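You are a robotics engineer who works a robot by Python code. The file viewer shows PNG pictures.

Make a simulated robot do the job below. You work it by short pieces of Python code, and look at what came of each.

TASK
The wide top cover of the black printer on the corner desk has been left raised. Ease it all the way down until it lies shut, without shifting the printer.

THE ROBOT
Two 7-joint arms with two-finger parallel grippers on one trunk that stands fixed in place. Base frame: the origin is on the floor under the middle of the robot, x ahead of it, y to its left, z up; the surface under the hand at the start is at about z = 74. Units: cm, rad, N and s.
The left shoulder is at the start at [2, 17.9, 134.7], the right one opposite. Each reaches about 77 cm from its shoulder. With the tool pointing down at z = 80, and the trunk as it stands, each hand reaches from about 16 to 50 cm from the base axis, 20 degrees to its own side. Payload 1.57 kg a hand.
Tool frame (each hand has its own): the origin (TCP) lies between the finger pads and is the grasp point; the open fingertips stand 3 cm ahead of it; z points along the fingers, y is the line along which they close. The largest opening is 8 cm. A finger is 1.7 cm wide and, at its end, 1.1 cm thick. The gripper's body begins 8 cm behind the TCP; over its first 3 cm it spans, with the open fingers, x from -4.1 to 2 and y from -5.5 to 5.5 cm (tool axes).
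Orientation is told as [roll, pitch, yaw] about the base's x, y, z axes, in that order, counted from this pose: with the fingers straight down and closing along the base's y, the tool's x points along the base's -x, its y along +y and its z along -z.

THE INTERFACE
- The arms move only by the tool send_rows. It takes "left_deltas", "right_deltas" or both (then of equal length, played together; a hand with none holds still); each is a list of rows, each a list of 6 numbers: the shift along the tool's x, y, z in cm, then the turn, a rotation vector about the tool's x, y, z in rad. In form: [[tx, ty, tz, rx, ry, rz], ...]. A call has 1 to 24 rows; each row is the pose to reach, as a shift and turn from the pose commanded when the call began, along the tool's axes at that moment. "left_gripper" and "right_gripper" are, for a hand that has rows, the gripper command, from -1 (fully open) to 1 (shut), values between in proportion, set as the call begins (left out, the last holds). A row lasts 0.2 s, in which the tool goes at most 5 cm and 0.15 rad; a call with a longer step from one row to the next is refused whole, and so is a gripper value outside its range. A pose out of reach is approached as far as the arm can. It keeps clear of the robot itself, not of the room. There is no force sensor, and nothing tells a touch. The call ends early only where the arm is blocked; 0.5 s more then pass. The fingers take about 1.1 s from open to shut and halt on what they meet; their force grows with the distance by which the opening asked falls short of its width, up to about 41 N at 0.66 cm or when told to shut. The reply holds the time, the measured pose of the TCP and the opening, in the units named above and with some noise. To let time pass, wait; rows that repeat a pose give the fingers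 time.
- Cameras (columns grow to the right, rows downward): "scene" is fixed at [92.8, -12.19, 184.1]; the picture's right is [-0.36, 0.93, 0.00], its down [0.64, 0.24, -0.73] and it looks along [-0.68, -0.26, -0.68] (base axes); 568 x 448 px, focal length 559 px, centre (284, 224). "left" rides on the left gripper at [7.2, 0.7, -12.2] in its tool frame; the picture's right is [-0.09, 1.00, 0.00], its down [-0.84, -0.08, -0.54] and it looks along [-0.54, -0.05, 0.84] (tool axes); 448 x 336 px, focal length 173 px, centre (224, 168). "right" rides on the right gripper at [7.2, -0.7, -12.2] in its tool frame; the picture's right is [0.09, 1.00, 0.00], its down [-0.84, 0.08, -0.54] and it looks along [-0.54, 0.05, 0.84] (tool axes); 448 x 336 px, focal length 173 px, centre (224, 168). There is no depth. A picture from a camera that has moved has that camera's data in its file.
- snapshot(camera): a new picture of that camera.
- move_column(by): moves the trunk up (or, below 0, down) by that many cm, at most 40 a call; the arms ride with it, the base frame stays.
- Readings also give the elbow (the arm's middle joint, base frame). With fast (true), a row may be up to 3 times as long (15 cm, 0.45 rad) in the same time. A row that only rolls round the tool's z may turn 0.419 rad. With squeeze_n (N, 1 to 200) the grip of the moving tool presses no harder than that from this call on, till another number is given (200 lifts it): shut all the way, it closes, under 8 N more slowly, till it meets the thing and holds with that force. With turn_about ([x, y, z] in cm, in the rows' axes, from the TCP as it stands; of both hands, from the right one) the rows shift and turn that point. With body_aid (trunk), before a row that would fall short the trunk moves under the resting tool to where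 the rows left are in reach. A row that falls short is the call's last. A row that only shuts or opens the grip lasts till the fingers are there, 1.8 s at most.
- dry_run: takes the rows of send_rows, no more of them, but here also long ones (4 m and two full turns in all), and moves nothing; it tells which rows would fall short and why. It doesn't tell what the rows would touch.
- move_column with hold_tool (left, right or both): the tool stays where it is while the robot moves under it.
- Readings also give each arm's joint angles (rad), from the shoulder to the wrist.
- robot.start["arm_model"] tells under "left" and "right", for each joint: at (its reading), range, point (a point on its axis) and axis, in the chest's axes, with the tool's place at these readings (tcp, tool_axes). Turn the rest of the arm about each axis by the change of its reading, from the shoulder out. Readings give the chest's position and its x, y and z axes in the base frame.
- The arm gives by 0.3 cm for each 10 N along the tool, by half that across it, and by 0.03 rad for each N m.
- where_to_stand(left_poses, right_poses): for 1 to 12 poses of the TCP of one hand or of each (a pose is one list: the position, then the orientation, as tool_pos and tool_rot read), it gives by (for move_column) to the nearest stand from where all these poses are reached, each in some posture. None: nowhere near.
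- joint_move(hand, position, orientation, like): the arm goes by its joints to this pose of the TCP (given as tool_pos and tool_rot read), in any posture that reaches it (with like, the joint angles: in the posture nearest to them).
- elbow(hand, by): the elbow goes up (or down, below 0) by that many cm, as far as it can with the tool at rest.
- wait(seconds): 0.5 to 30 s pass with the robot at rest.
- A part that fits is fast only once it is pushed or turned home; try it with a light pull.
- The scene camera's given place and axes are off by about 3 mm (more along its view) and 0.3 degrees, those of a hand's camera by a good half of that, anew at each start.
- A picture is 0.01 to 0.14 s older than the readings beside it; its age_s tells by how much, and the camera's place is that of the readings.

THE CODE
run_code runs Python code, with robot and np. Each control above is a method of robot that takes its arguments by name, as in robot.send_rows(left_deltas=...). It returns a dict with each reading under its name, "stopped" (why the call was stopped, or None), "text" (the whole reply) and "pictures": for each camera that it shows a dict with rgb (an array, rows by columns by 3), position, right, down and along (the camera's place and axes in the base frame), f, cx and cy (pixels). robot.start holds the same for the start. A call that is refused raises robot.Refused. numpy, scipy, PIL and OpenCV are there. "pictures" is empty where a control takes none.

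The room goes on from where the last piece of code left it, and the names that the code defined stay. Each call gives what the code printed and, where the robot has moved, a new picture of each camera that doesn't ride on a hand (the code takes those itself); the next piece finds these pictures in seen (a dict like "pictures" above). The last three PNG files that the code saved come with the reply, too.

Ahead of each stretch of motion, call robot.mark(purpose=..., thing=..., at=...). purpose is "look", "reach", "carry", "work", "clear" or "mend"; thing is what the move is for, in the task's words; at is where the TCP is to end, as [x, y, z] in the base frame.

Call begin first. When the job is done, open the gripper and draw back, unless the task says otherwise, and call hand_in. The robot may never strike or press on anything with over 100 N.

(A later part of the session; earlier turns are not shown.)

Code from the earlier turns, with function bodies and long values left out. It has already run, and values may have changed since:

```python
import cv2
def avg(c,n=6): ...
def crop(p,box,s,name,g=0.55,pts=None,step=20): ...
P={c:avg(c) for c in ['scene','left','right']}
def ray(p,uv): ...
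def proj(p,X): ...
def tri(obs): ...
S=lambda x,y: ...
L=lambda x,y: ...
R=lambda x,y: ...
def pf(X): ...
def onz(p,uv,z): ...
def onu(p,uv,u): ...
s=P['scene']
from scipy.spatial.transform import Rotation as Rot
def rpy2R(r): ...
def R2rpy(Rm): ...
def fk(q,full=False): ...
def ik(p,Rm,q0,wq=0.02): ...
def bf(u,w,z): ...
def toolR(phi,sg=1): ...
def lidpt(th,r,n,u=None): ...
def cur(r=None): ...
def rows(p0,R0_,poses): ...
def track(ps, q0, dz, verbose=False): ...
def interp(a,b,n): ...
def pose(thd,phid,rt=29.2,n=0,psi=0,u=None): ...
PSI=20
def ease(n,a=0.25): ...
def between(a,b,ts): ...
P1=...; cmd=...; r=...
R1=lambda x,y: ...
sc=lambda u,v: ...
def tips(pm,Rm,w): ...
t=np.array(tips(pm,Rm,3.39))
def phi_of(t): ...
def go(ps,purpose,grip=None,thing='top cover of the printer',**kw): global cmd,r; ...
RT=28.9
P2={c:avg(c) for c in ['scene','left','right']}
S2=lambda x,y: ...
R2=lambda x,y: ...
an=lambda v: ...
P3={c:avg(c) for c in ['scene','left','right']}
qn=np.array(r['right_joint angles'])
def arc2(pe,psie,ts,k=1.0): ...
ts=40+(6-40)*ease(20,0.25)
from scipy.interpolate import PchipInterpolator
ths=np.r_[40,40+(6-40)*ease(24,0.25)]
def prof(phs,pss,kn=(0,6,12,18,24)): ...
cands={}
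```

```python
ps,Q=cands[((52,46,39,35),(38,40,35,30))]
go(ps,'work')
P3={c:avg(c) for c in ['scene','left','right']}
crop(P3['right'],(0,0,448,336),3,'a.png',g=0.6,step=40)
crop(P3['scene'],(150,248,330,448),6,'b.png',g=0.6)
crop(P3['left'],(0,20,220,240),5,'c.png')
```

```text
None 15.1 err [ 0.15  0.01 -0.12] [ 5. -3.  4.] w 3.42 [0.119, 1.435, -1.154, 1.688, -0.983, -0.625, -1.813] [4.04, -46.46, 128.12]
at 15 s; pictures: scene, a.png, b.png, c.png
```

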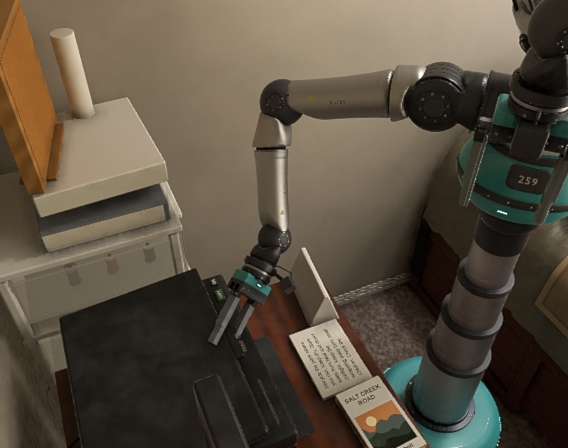

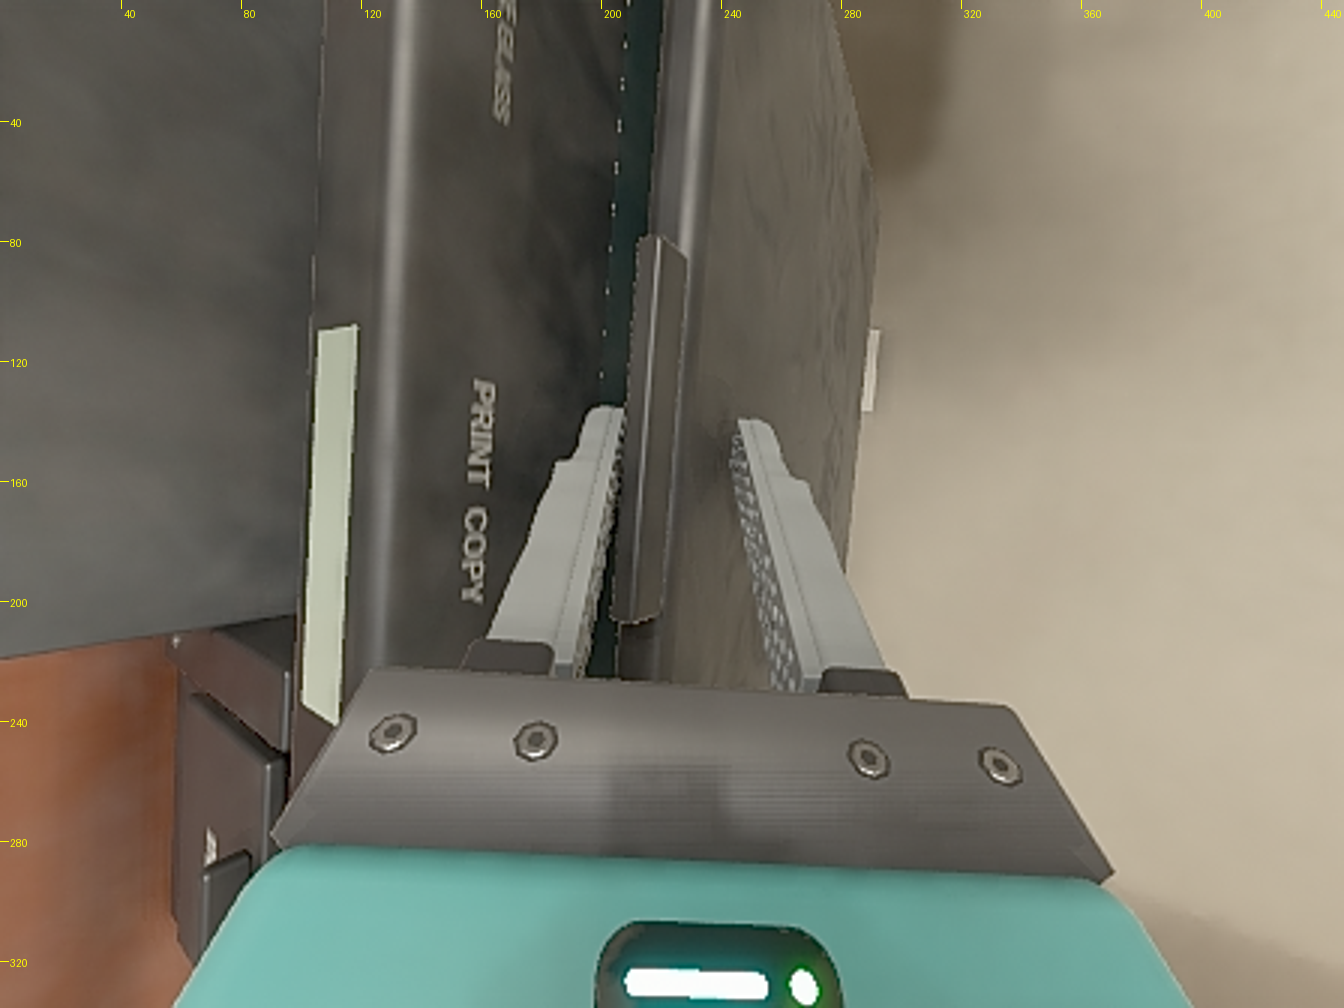

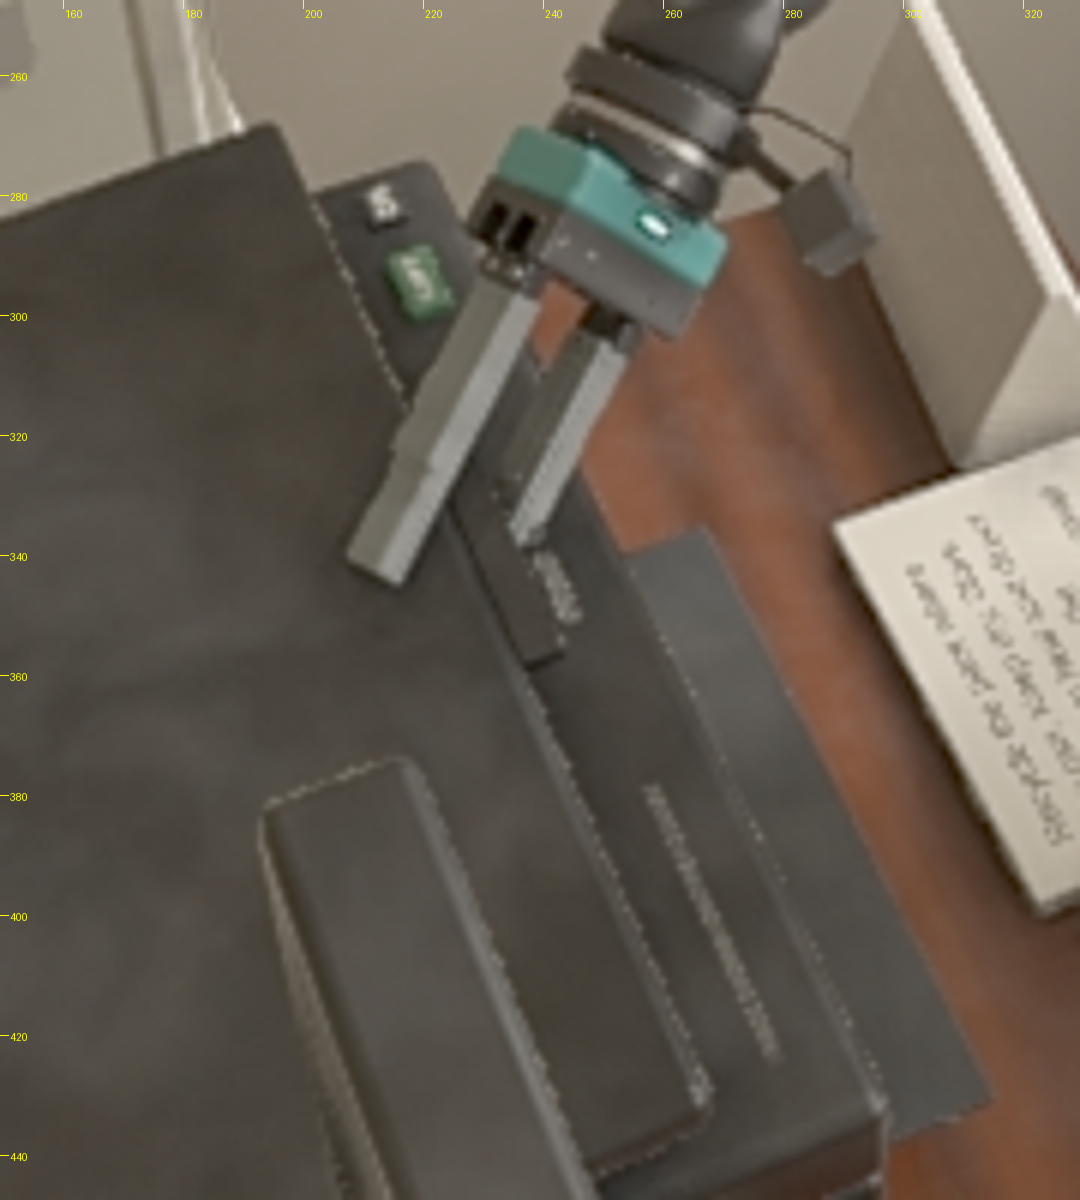

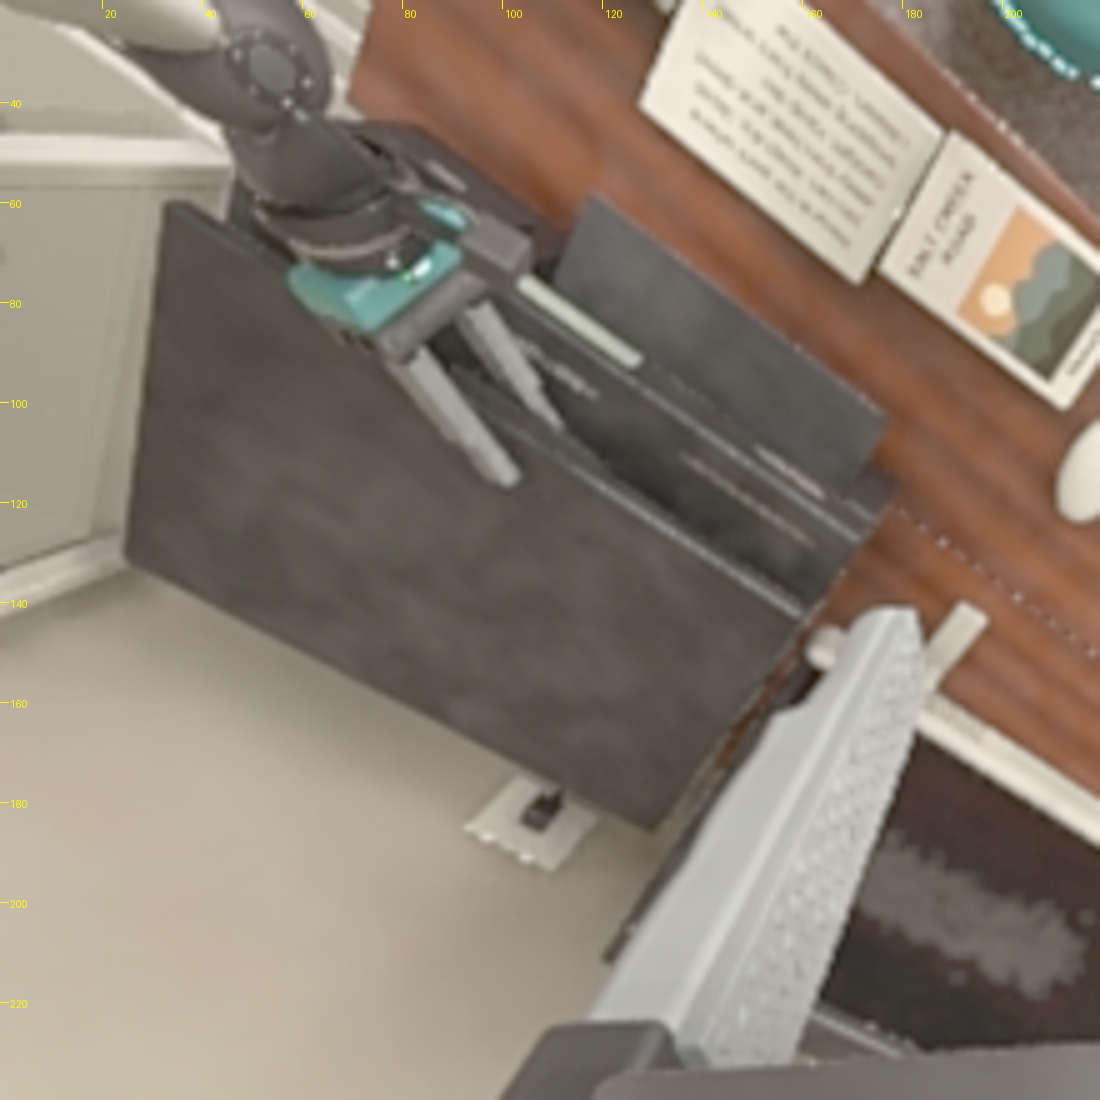

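```python
P3['right']=avg('right',12);P3['scene']=avg('scene',12)
pm,Rm=cur()
t=np.array(tips(pm,Rm,3.42)); print(pf(t))
crop(P3['right'],(180,60,280,220),7,'a.png',g=0.6,step=10,pts=proj(P3['right'],t)-.5)
crop(P3['scene'],(195,310,265,375),14,'b.png',g=0.5,step=10,pts=proj(P3['scene'],t)-.5)
R3=lambda x,y:(P3['right'],np.array([x/3,y/3]))
S3=lambda x,y:(P3['scene'],np.array([150+x/6,248+y/6]))
print('cam',pf(P3['right']['position']))
for k,xy,u in [('tab tip low near',(638,238),-1.05),('tab tip top near',(660,236),-1.05),('tab base top near',(687,258),-1.05),('tab tip low far',(611,620),-10.7),('tab tip top far',(636,622),-10.7),('tab base far',(661,615),-10.7)]:
    print(k,onu(P3['right'],R3(*xy)[1],u))
print(onu(s,S3(563,645)[1],-1.2))
for k,xy in [('glass edge',(618,150)),('glass edge',(604,340)),('front edge',(400,150)),('text',(480,490))]:
    print(k,pf(onz(P3['right'],R3(*xy)[1],89.25)))
```

```text
Traceback (most recent call last):
  File "code17", line 3, in <module>
    pm,Rm=cur()
          ~~~^^
  File "code6", line 19, in cur
    return np.array(r['right_tool_pos']),rpy2R(r['right_tool_rot'])
                    ~^^^^^^^^^^^^^^^^^^
KeyError: 'right_tool_pos'
at 15 s; pictures: none, as the robot has not moved
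```

```python
pm,Rm=cur(r)
t=np.array(tips(pm,Rm,3.42)); print(pf(t))
crop(P3['right'],(180,60,280,220),7,'a.png',g=0.6,step=10,pts=proj(P3['right'],t)-.5)
crop(P3['scene'],(195,310,265,375),14,'b.png',g=0.5,step=10,pts=proj(P3['scene'],t)-.5)
R3=lambda x,y:(P3['right'],np.array([x/3,y/3]))
S3=lambda x,y:(P3['scene'],np.array([150+x/6,248+y/6]))
print('cam',pf(P3['right']['position']))
for k,xy,u in [('tab tip low near',(638,238),-1.05),('tab tip top near',(660,236),-1.05),('tab base top near',(687,258),-1.05),('tab tip low far',(611,620),-10.7),('tab tip top far',(636,622),-10.7),('tab base far',(661,615),-10.7)]:
    print(k,onu(P3['right'],R3(*xy)[1],u))
print(onu(s,S3(563,645)[1],-1.2))
for k,xy in [('glass edge',(618,150)),('glass edge',(604,340)),('front edge',(400,150)),('text',(480,490))]:
    print(k,pf(onz(P3['right'],R3(*xy)[1],89.25)))
```

```text
[[-5.03 60.4  94.62]
 [-6.5  61.09 94.13]
 [-5.03 61.03 95.52]
 [-6.5  61.72 95.03]
 [-5.02 58.42 91.84]
 [-6.5  59.11 91.34]
 [-5.02 57.78 90.94]
 [-6.5  58.47 90.45]]
cam [ -7.01  45.64 102.26]
tab tip low near [-1.05 56.19 93.91]
tab tip top near [-1.05 56.31 94.49]
tab base top near [-1.05 57.66 94.47]
tab tip low far [-10.7   55.94  94.18]
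tab tip top far [-10.7   56.29  94.72]
tab base far [-10.7   57.35  94.77]
[-1.2  56.7  93.93]
glass edge [ 4.75 60.52 89.25]
glass edge [-2.09 60.53 89.25]
front edge [ 0.34 52.66 89.25]
text [-7.8  55.54 89.25]
at 15 s; pictures: a.png, b.png
```

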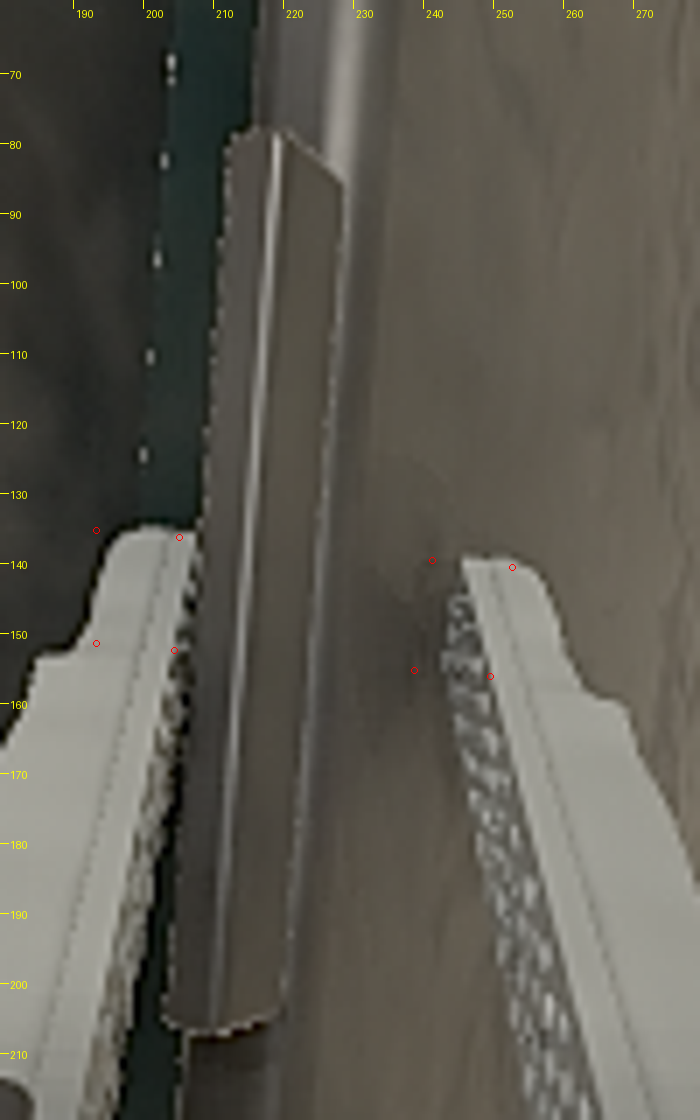

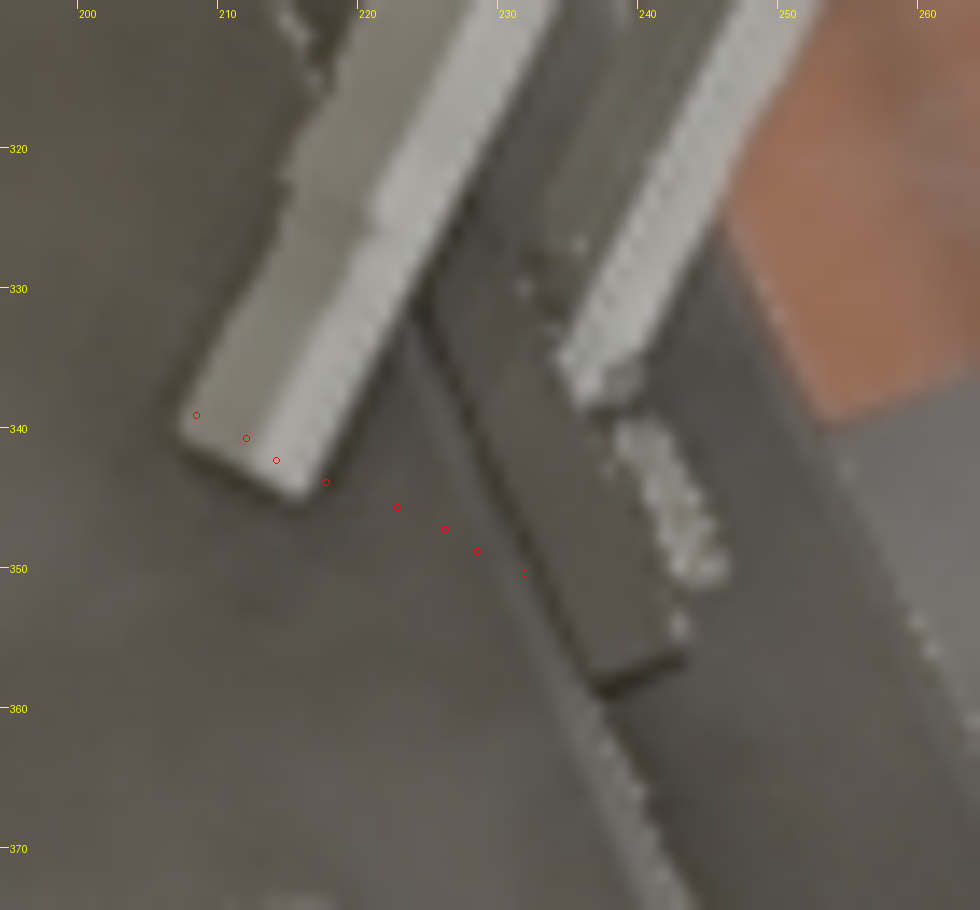

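```python
tgt=(cmd[0]+bf(0,-1.9,-0.7),cmd[1])
go(between(cmd,tgt,ease(7,0.35)),'work')
P4={c:avg(c,8) for c in ['scene','right']}
pm,Rm=cur(r); t=np.array(tips(pm,Rm,3.42)); print(pf(t))
crop(P4['right'],(100,40,320,240),5,'a.png',g=0.6,step=20)
crop(P4['scene'],(150,248,330,448),6,'b.png',g=0.6)
```

```text
None 16.6 err [0.18 0.11 0.16] [ 5. -1.  1.] w 3.42 [0.091, 1.429, -1.169, 1.726, -0.983, -0.684, -1.829] [3.67, -46.07, 127.69]
[[-4.98 58.59 94.21]
 [-6.46 59.28 93.72]
 [-4.98 59.22 95.1 ]
 [-6.45 59.92 94.62]
 [-4.99 56.61 91.41]
 [-6.46 57.31 90.93]
 [-4.99 55.98 90.52]
 [-6.46 56.67 90.03]]
at 17 s; pictures: scene, a.png, b.png
```

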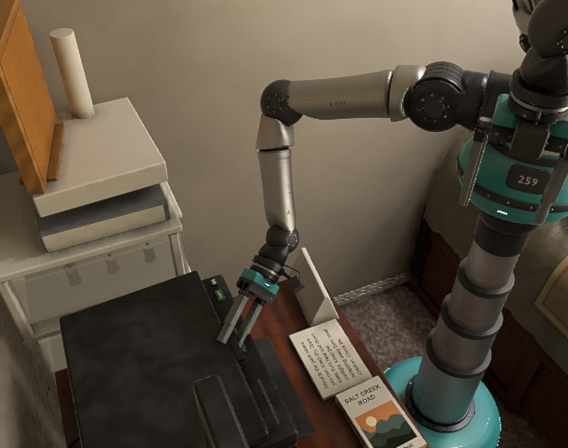

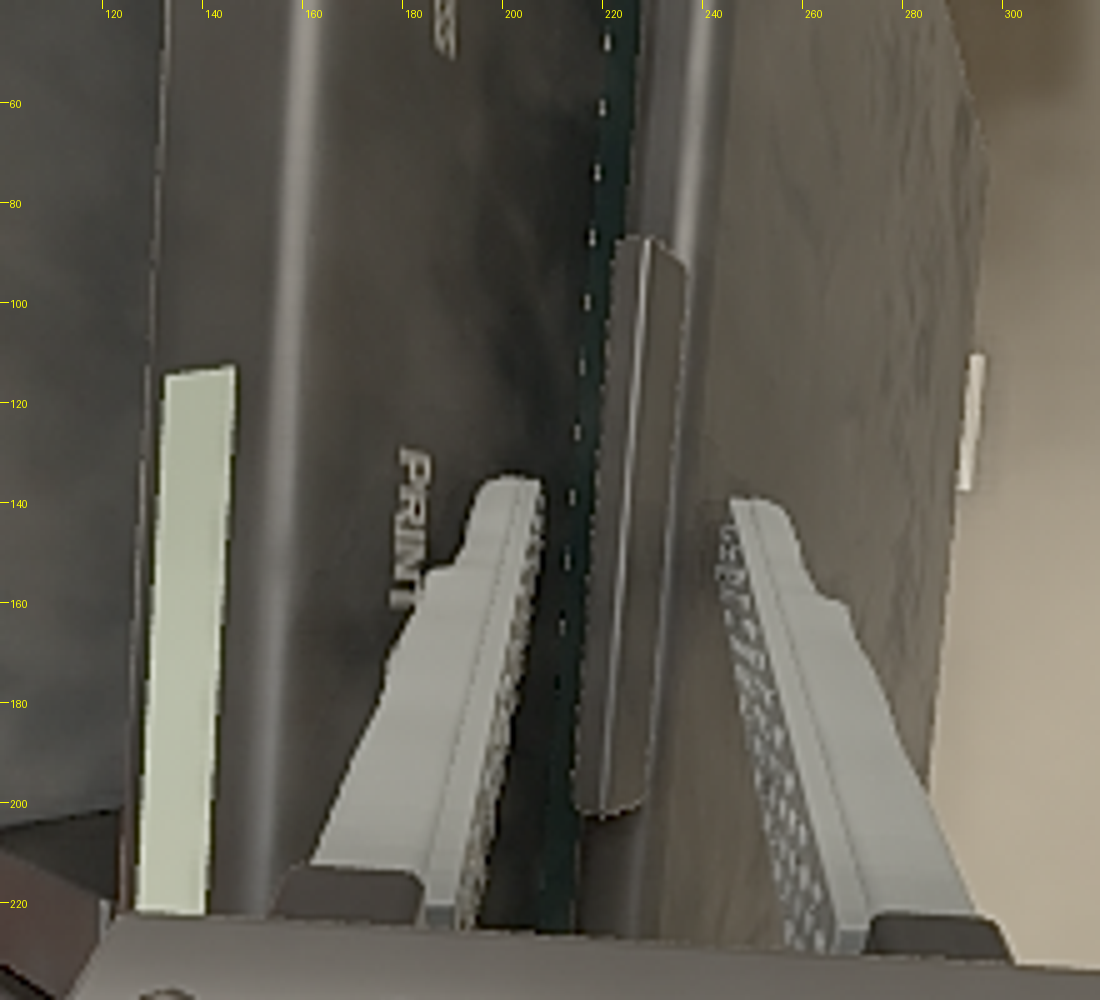

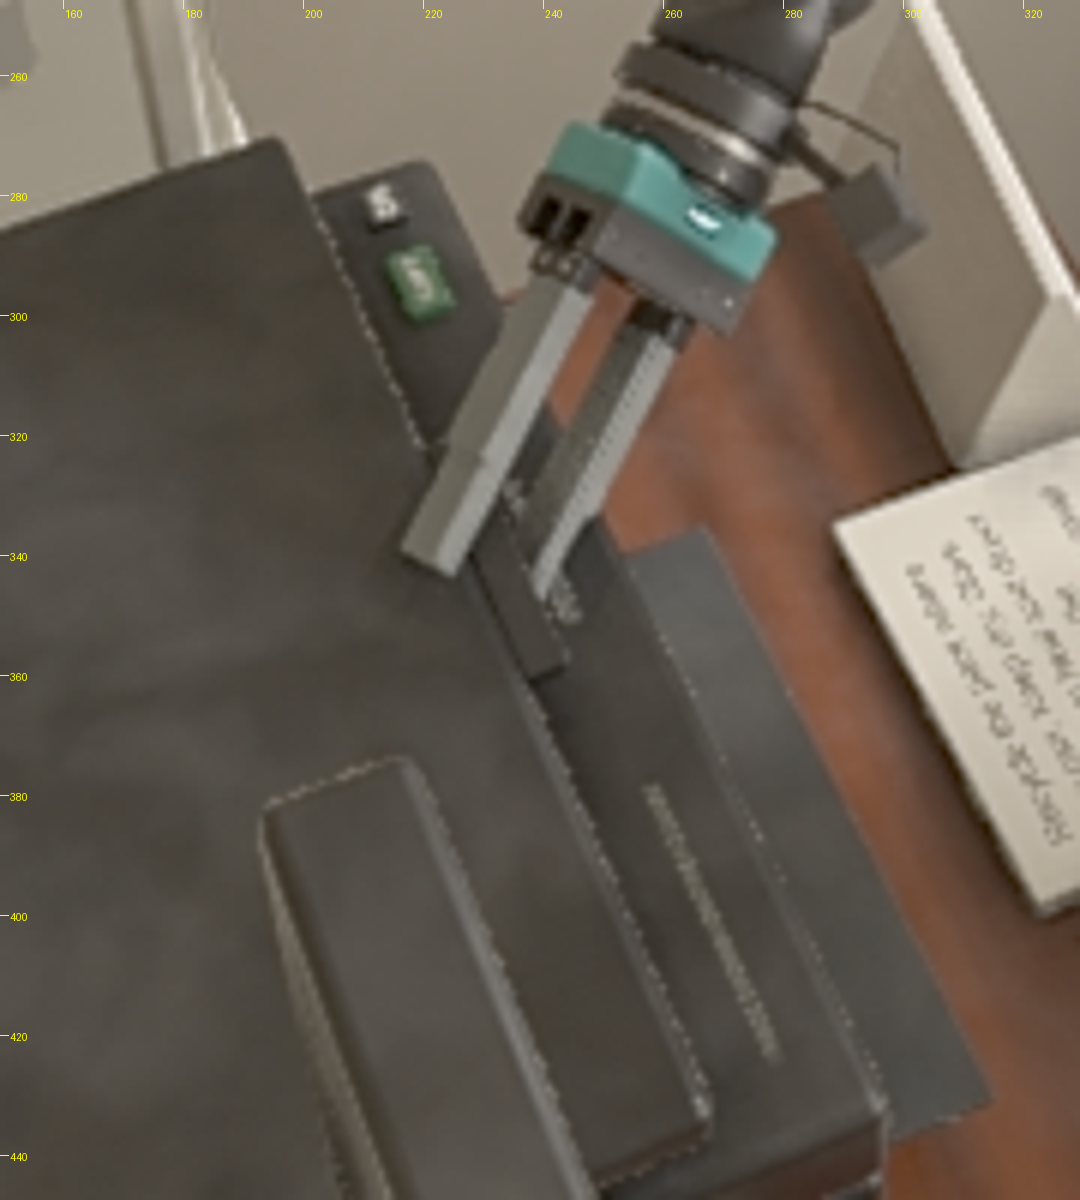

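```python
P4['left']=avg('left',8)
crop(P4['scene'],(40,255,240,345),6,'a.png',g=0.6,step=10)
crop(P4['left'],(15,45,185,195),7,'b.png',g=0.6,step=10)
crop(P4['scene'],(230,400,310,448),12,'c.png',g=0.5,step=10)
```

```text
at 17 s; pictures: a.png, b.png, c.png
```

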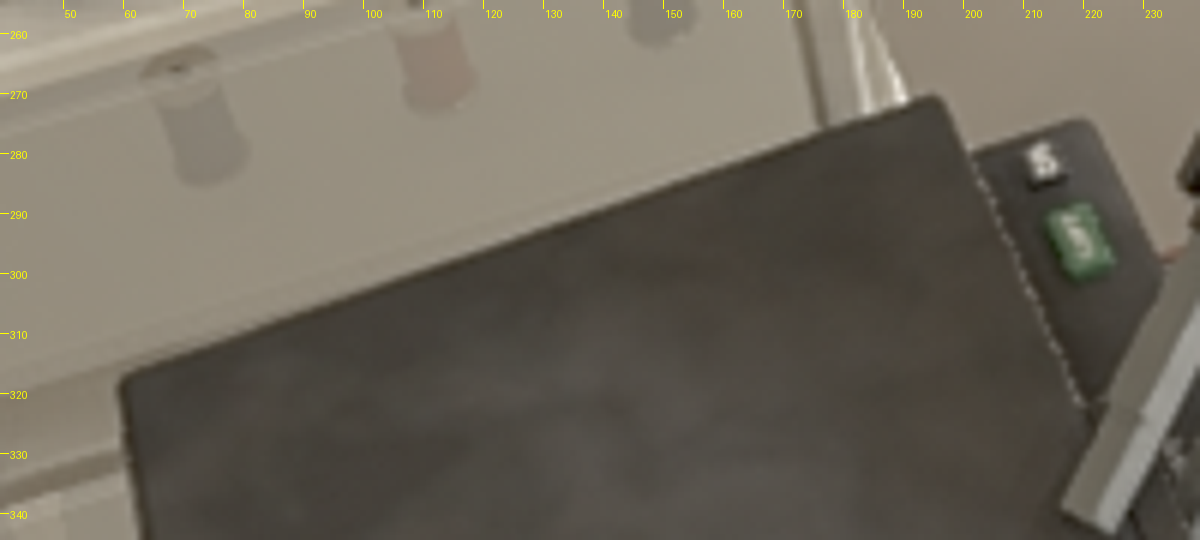

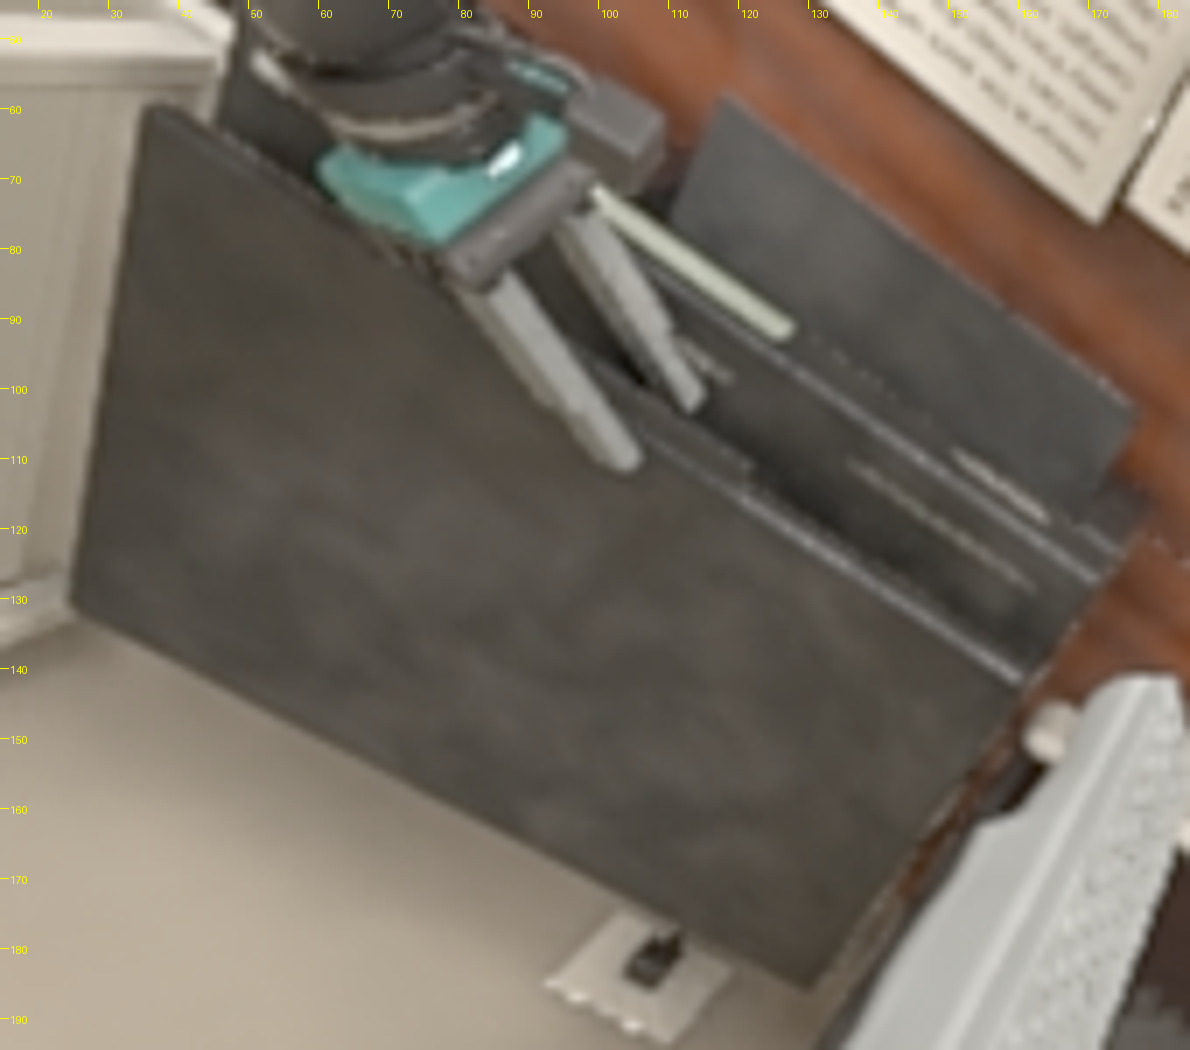

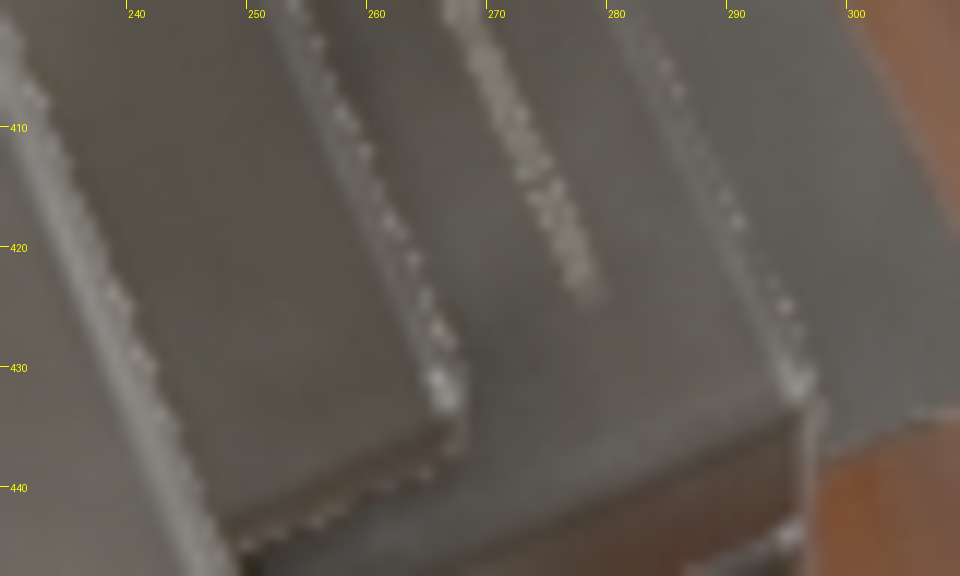

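```python
from scipy.ndimage import map_coordinates
def edge(p,xs,y_of,half=5):
    g=p['rgb'].mean(2);out=[]
    for x in xs:
        y0=int(round(y_of(x)));col=g[y0-half:y0+half+1,x]
        a,b=col[:2].mean(),col[-2:].mean()
        out.append((x+.5,y0-half+np.clip((col-b)/(a-b),0,1).sum()))
    return np.array(out)
def lidline(p,guess):
    e=edge(p,range(64,165,2),lambda x:np.interp(x,[60,165],guess))
    q=np.array([onu(p,uv,-26.2) for uv in e]);c=np.polyfit(q[:,1],q[:,2],1)
    return np.degrees(np.arctan(-c[0])),np.polyval(c,[59.3,87]),np.std(q[:,2]-np.polyval(c,q[:,1]))
print(lidline(P3['scene'],[316.5,277.5]))
print(lidline(P4['scene'],[317,280]))
e=edge(P['scene'],range(126,172,2),lambda x:np.interp(x,[123,221],[305,274]))
q=np.array([onu(s,uv,-26.2) for uv in e]);c=np.polyfit(q[:,1],q[:,2],1);print('body',np.degrees(np.arctan(-c[0])),q[:,2].mean())
e=edge(P['scene'],range(194,216,2),lambda x:np.interp(x,[123,221],[305,274]),4)
q2=np.array([onu(s,uv,-26.2) for uv in e]);print(q2[:,1:].mean(0),q[:,1:].mean(0))
```

```text
(np.float64(3.6825632146272715), array([94.  , 92.22]), np.float64(0.036866659081896014))
(np.float64(2.078558505289357), array([93.23, 92.23]), np.float64(0.03206284581108624))
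body -0.32458625640700955 89.74990509795104
[56.78 89.49] [69.46 89.75]
at 17 s; pictures: none, as the robot has not moved
```

```python
def edgeH(p,ys,x_of,half=4):
    g=p['rgb'].mean(2);out=[]
    for y in ys:
        x0=int(round(x_of(y)));col=g[y,x0-half:x0+half+1]
        a,b=col[:2].mean(),col[-2:].mean()
        out.append((x0-half+np.clip((col-b)/(a-b),0,1).sum(),y+.5))
    return np.array(out)
def fit(p,e):
    q=np.array([onu(p,uv,-26.2) for uv in e]);c=np.polyfit(q[:,1],q[:,2],1)
    return round(np.degrees(np.arctan(-c[0])),2),np.polyval(c,[59.3,87]),round(np.std(q[:,2]-np.polyval(c,q[:,1])),3),q[[0,-1],1]
print('left body',fit(P['left'],edgeH(P['left'],range(60,122),lambda y:np.interp(y,[43,130],[49.5,30]))))
print('left lid',fit(P4['left'],edgeH(P4['left'],range(64,124),lambda y:np.interp(y,[60,130],[34.5,24]))))
e=edge(P['scene'],list(range(126,168))+list(range(194,217)),lambda x:np.interp(x,[123,221],[304.5,273.5]),4)
print('scene body',fit(s,e))
print('scene lid',fit(s,edge(P4['scene'],list(range(64,168)),lambda x:np.interp(x,[60,195],[317,270]),4)))
# printer top from close views, right camera turned to fit its fingertips
def corr(p,du=3.3,dv=-0.8):
    q=dict(p);q['cx']=p['cx']+du;q['cy']=p['cy']+dv;return q
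c1,c2,c3,c4=[corr(x['right']) for x in(P1,P2,P3,P4)]
for k,o in {'P of PRINT':[(c1,np.array([105,344])/3),(c2,np.array([159,355])/3),(c3,np.array([485,380])/3),(c4,np.array([100+415/5,40+449/5]))],
 'Y of COPY':[(c1,np.array([118,456])/3),(c2,np.array([178,508])/3),(c3,np.array([472,604])/3)],
 'tab near tip':[(c3,np.array([219,78.])),(c4,np.array([229.5,87.3]))]}.items():
    x,e=tri(o);print(k,pf(x),e)
for uv,u in [((229.5,87.3),-1.05),((223,87.8),-1.05),((237.5,92.5),-1.05),((220.7,203),-10.7),((214.6,202),-10.7)]: print(onu(c4,np.array(uv),u))
```

```text
left body (np.float64(-0.02), array([90.22, 90.23]), np.float64(0.046), array([57.91, 82.64]))
left lid (np.float64(3.13), array([93.73, 92.21]), np.float64(0.034), array([59.13, 82.65]))
scene body (np.float64(-0.95), array([89.58, 90.04]), np.float64(0.178), array([74.26, 53.95]))
scene lid (np.float64(2.1), array([93.22, 92.21]), np.float64(0.034), array([86.52, 64.77]))
P of PRINT [-4.77 54.75 89.76] [array([0.3, 0.8]), array([ 0.2, -0. ]), array([-0.1, -0.6]), array([-0., -1.])]
Y of COPY [-11.17  54.68  89.95] [array([ 0.4, -0.7]), array([-0.4, -0.2]), array([-0.,  2.])]
tab near tip [ 1.14 60.48 90.71] [array([-1.7,  2.5]), array([ 1.7, -2.3])]
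[-1.05 56.43 93.22]
[-1.05 56.31 92.63]
[-1.05 57.67 93.3 ]
[-10.7   55.54  93.85]
[-10.7   55.4   93.33]
at 17 s; pictures: none, as the robot has not moved
```

```python
def bez(cp,ts):
    cp=[np.array(c,float) for c in cp];out=[]
    for t in ts:
        q=cp
        while len(q)>1: q=[a*(1-t)+b*t for a,b in zip(q[:-1],q[1:])]
        out.append(q[0])
    return out
c0=cmd
out=[(c0[0]+bf(0,a,b),c0[1]) for a,b in bez([(0,0),(-2.8,0.7),(-3.0,2.7)],ease(5,0.3))]
LOW=np.array([-.85,-1.1,3])
def Rpp(phi,psi=30): return toolR(np.radians(phi),1)@Rot.from_euler('y',psi,degrees=True).as_matrix()
def lowpose(w,z,phi=45,u=-6.3):
    Rm=Rpp(phi);return bf(u,w,z)-Rm@LOW,Rm
l0=pf(out[-1][0]+out[-1][1]@LOW);print(l0)
tt=ease(15,0.35)
path=bez([l0[1:],(57.5,96.0),(60.6,96.0),(60.5,94.0),(60.4,92.05)],tt)
press=[lowpose(w,z,35+10*min(1,t/0.7),l0[0]) for (w,z),t in zip(path,tt)]
print(np.array(path).T)
d=robot.dry_run(right_deltas=rows(*cmd,out+press));print(d['text'])
if 'every row' in d['text'] and go(out,'reach'):
    go(press,'work',grip=1,squeeze_n=20)
def state():
    Pn={c:avg(c,8) for c in ['scene','left','right']}
    pm,Rm=cur(r);print('lowest tip',pf(pm+Rm@LOW))
    print('scene lid',fit(s,edge(Pn['scene'],list(range(64,168)),lambda x:np.interp(x,[60,195],[317,274]),5)))
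    print('left lid',fit(Pn['left'],edgeH(Pn['left'],range(66,124),lambda y:np.interp(y,[60,130],[37.5,24.5]))))
    crop(Pn['right'],(60,0,340,240),4,'a.png',g=0.6,step=20)
    crop(Pn['scene'],(150,248,330,448),6,'b.png',g=0.6)
    return Pn
P5=state()
```

```text
[-6.64 54.57 93.98]
[[54.68 55.02 55.59 56.37 57.32 58.29 59.08 59.69 60.1  60.34 60.42 60.43
  60.41 60.4  60.4 ]
 [94.05 94.27 94.59 94.95 95.24 95.36 95.25 94.95 94.48 93.86 93.24 92.73
  92.35 92.13 92.05]]
every row is in reach
None 17.9 err [ 0.09  0.03 -0.08] [ 6. -3.  2.] w 3.42 [0.051, 1.527, -1.19, 1.916, -0.918, -0.796, -1.894] [3.09, -46.84, 130.51]
None 21.2 err [ 0.02 -0.03  0.03] [ 1. -1.  2.] w 0.0 [0.145, 1.482, -1.079, 1.649, -0.897, -0.356, -1.77] [4.22, -46.64, 129.25]
lowest tip [-6.61 60.36 92.08]
scene lid (np.float64(-0.72), array([91.9 , 92.24]), np.float64(0.031), array([86.51, 64.93]))
left lid (np.float64(0.47), array([92.39, 92.16]), np.float64(0.049), array([59.86, 82.79]))
at 21 s; pictures: scene, a.png, b.png
```

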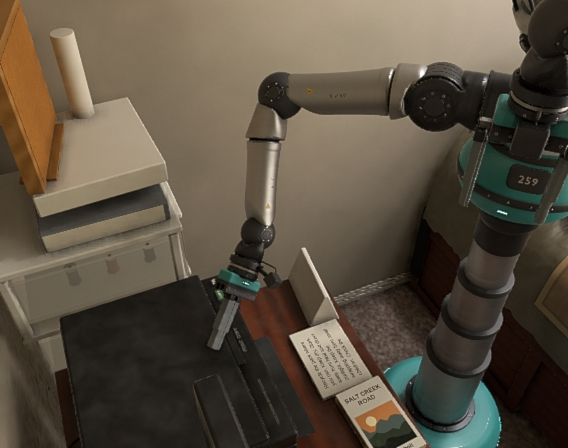

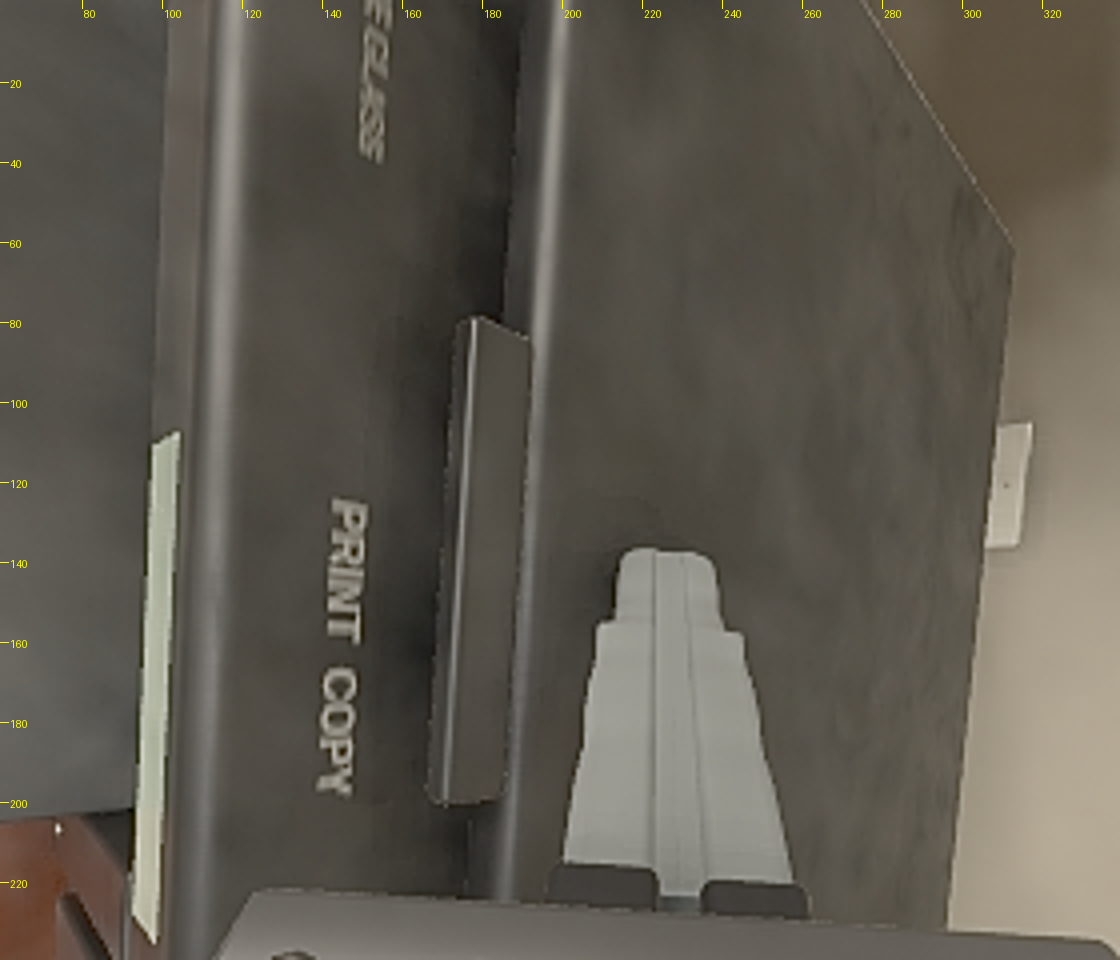

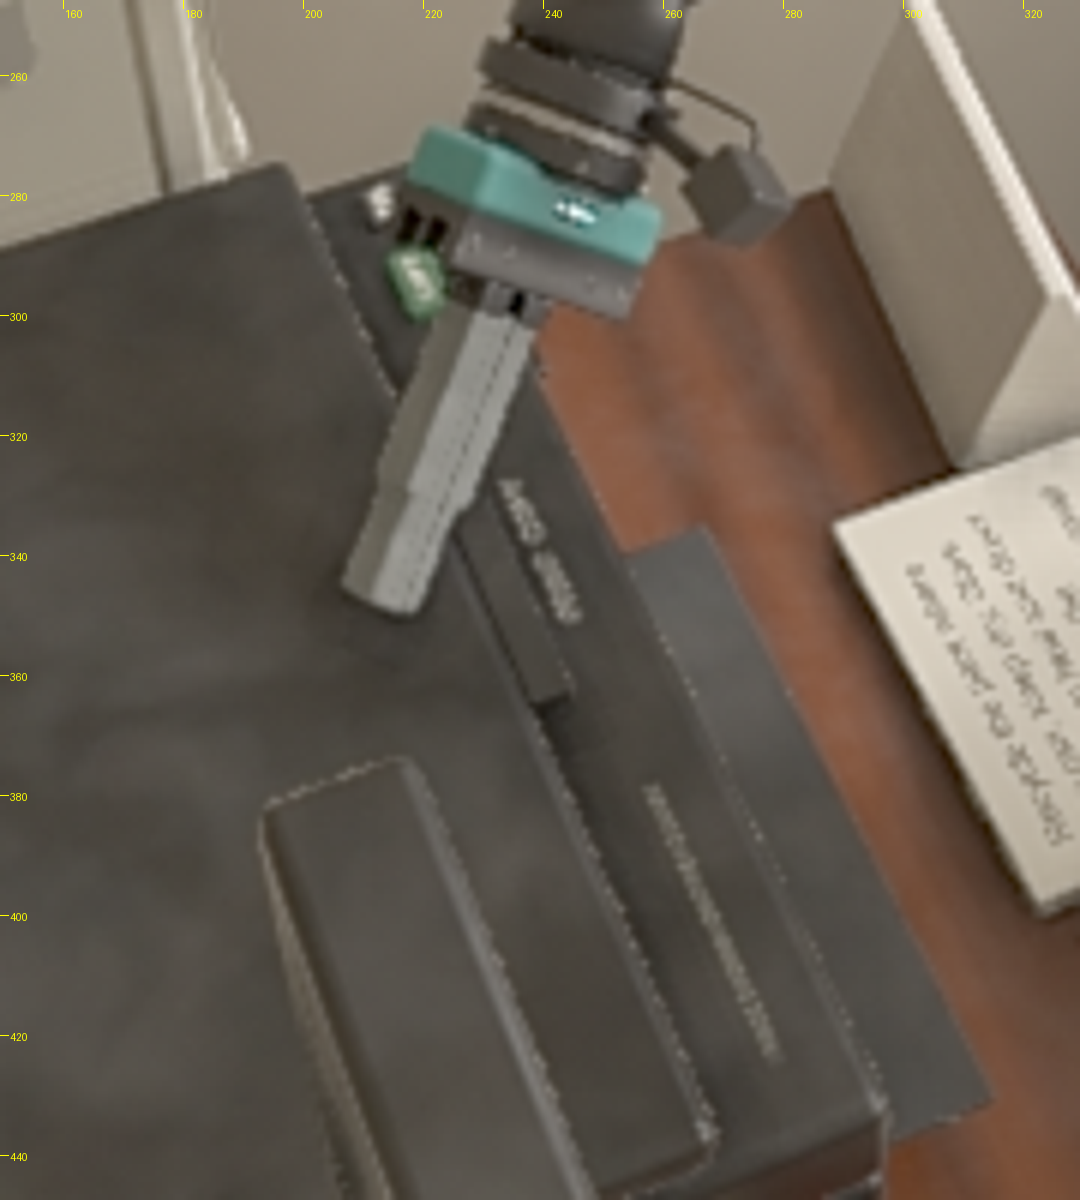

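```python
tgt=(cmd[0]+bf(0,0,-0.45),cmd[1])
go(between(cmd,tgt,ease(4,0.35)),'work')
P6=state()
```

```text
None 22.3 err [0.1 0.  0.3] [-3.  2. -1.] w 0.0 [0.138, 1.473, -1.077, 1.639, -0.922, -0.361, -1.749] [3.95, -46.48, 129.23]
lowest tip [-6.53 60.41 91.91]
scene lid (np.float64(-0.92), array([91.8 , 92.25]), np.float64(0.03), array([86.51, 64.95]))
left lid (np.float64(0.24), array([92.37, 92.26]), np.float64(0.038), array([59.64, 82.55]))
at 22 s; pictures: scene, a.png, b.png
```

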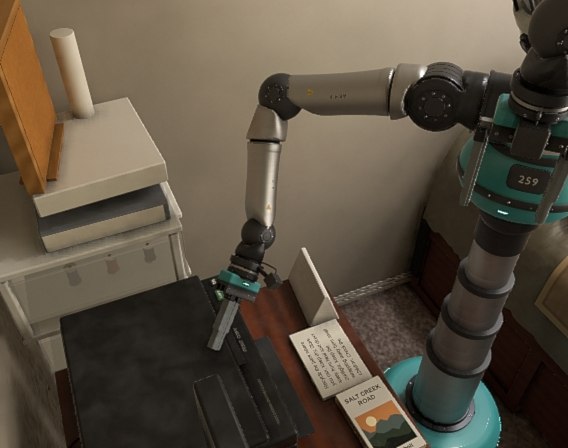

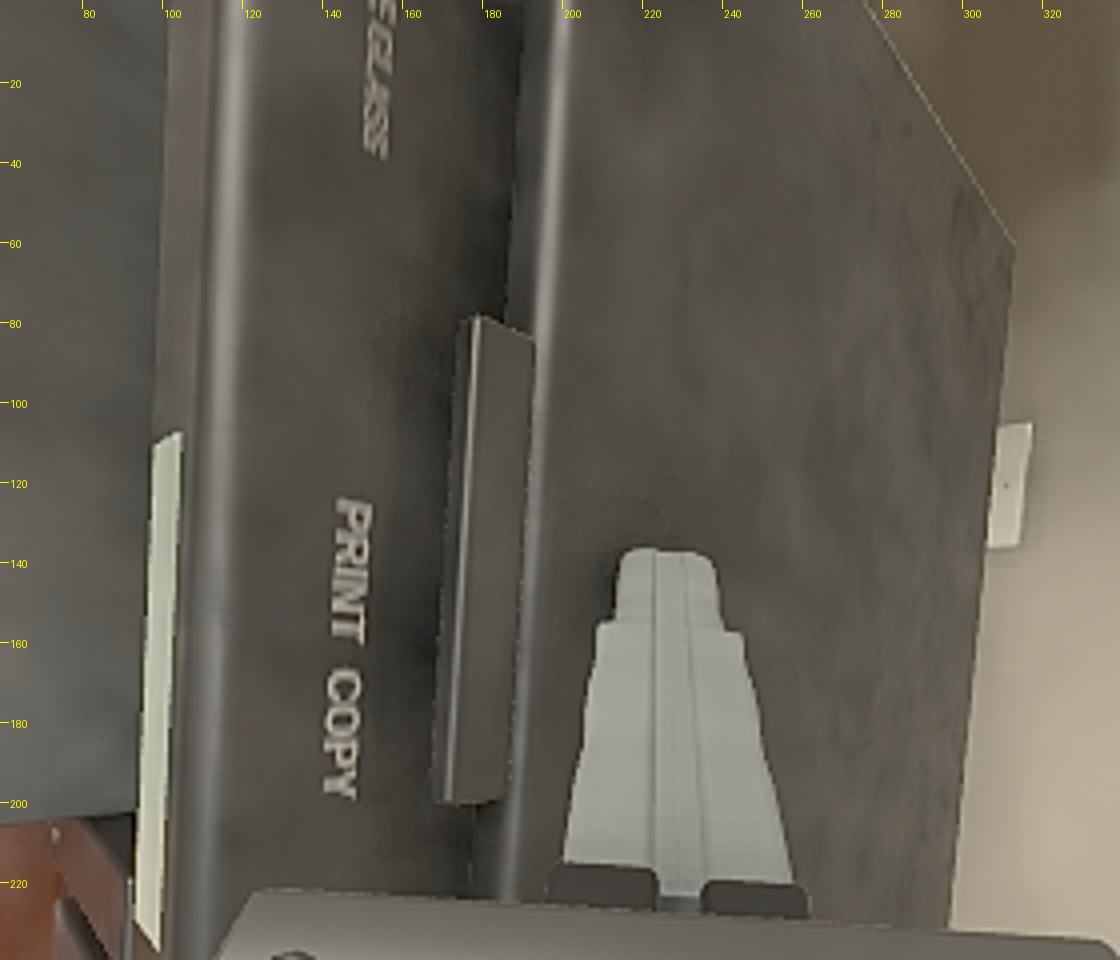

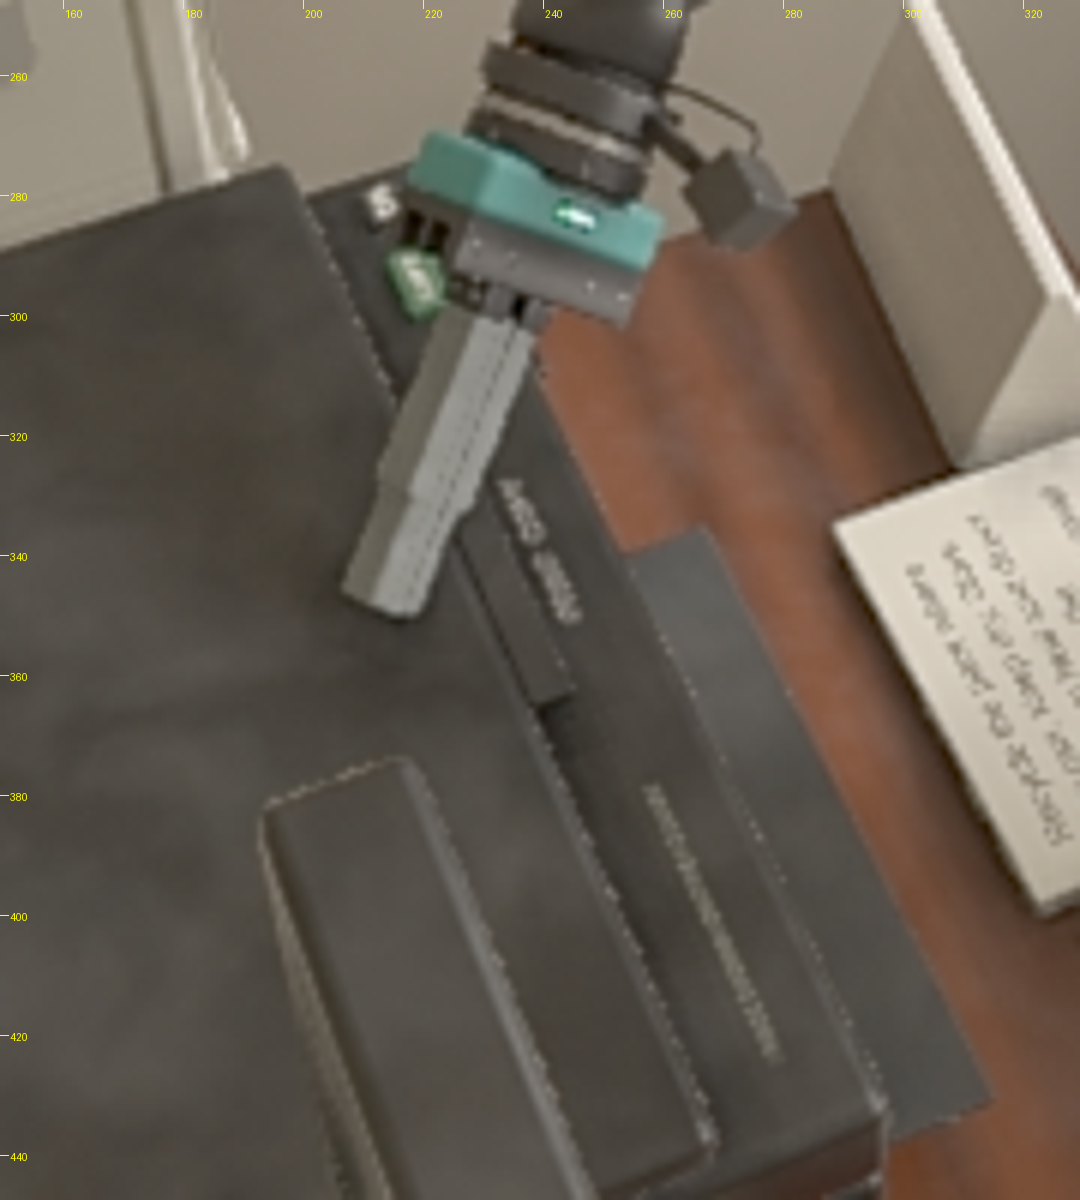

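```python
c0=cmd
up=between(c0,(c0[0]+bf(0,-1,4.5),c0[1]),ease(4,0.3))
back=between(up[-1],(c0[0]+bf(0,-7,15),Rpp(48,32)),ease(8,0.3))
d=robot.dry_run(right_deltas=rows(*cmd,up+back));print(d['text'])
if 'every row' in d['text'] and go(up,'clear'):
    go(back,'clear',grip=-1)
P7=state()
crop(P7['right'],(0,0,448,336),3,'a.png',g=0.6,step=40)
crop(P7['scene'],(30,180,330,448),4,'b.png')
crop(P7['left'],(0,20,220,240),5,'c.png')
# printer shift, from the front strip in the scene picture
def shift(box):
    x0,y0,x1,y1=box
    a=P['scene']['rgb'].mean(2).astype(np.float32);b=P7['scene']['rgb'].mean(2).astype(np.float32)
    m=cv2.matchTemplate(b[y0-5:y1+5,x0-5:x1+5],a[y0:y1,x0:x1],cv2.TM_CCOEFF_NORMED)
    return np.array(np.unravel_index(m.argmax(),m.shape))-5,m.max()
print(shift((275,400,320,442)),shift((208,272,232,303)))
```

```text
every row is in reach
None 23.5 err [ 0.05  0.02 -0.04] [ 3. -1.  1.] w 0.0 [0.143, 1.623, -1.08, 1.82, -0.766, -0.396, -1.84] [3.42, -47.13, 133.76]
None 25.4 err [ 0.24 -0.08 -0.09] [-1. -4.  3.] w 8.02 [0.251, 2.028, -1.166, 2.248, -0.684, -0.419, -1.756] [0.63, -45.37, 144.7]
lowest tip [ -6.3   53.15 106.47]
scene lid (np.float64(-0.89), array([91.81, 92.24]), np.float64(0.029), array([86.52, 64.94]))
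left lid (np.float64(0.66), array([92.55, 92.23]), np.float64(0.333), array([59.67, 82.56]))
(array([0, 0]), np.float32(0.992483)) (array([0, 0]), np.float32(0.94126904))
at 25 s; pictures: scene, a.png, b.png, c.png
```

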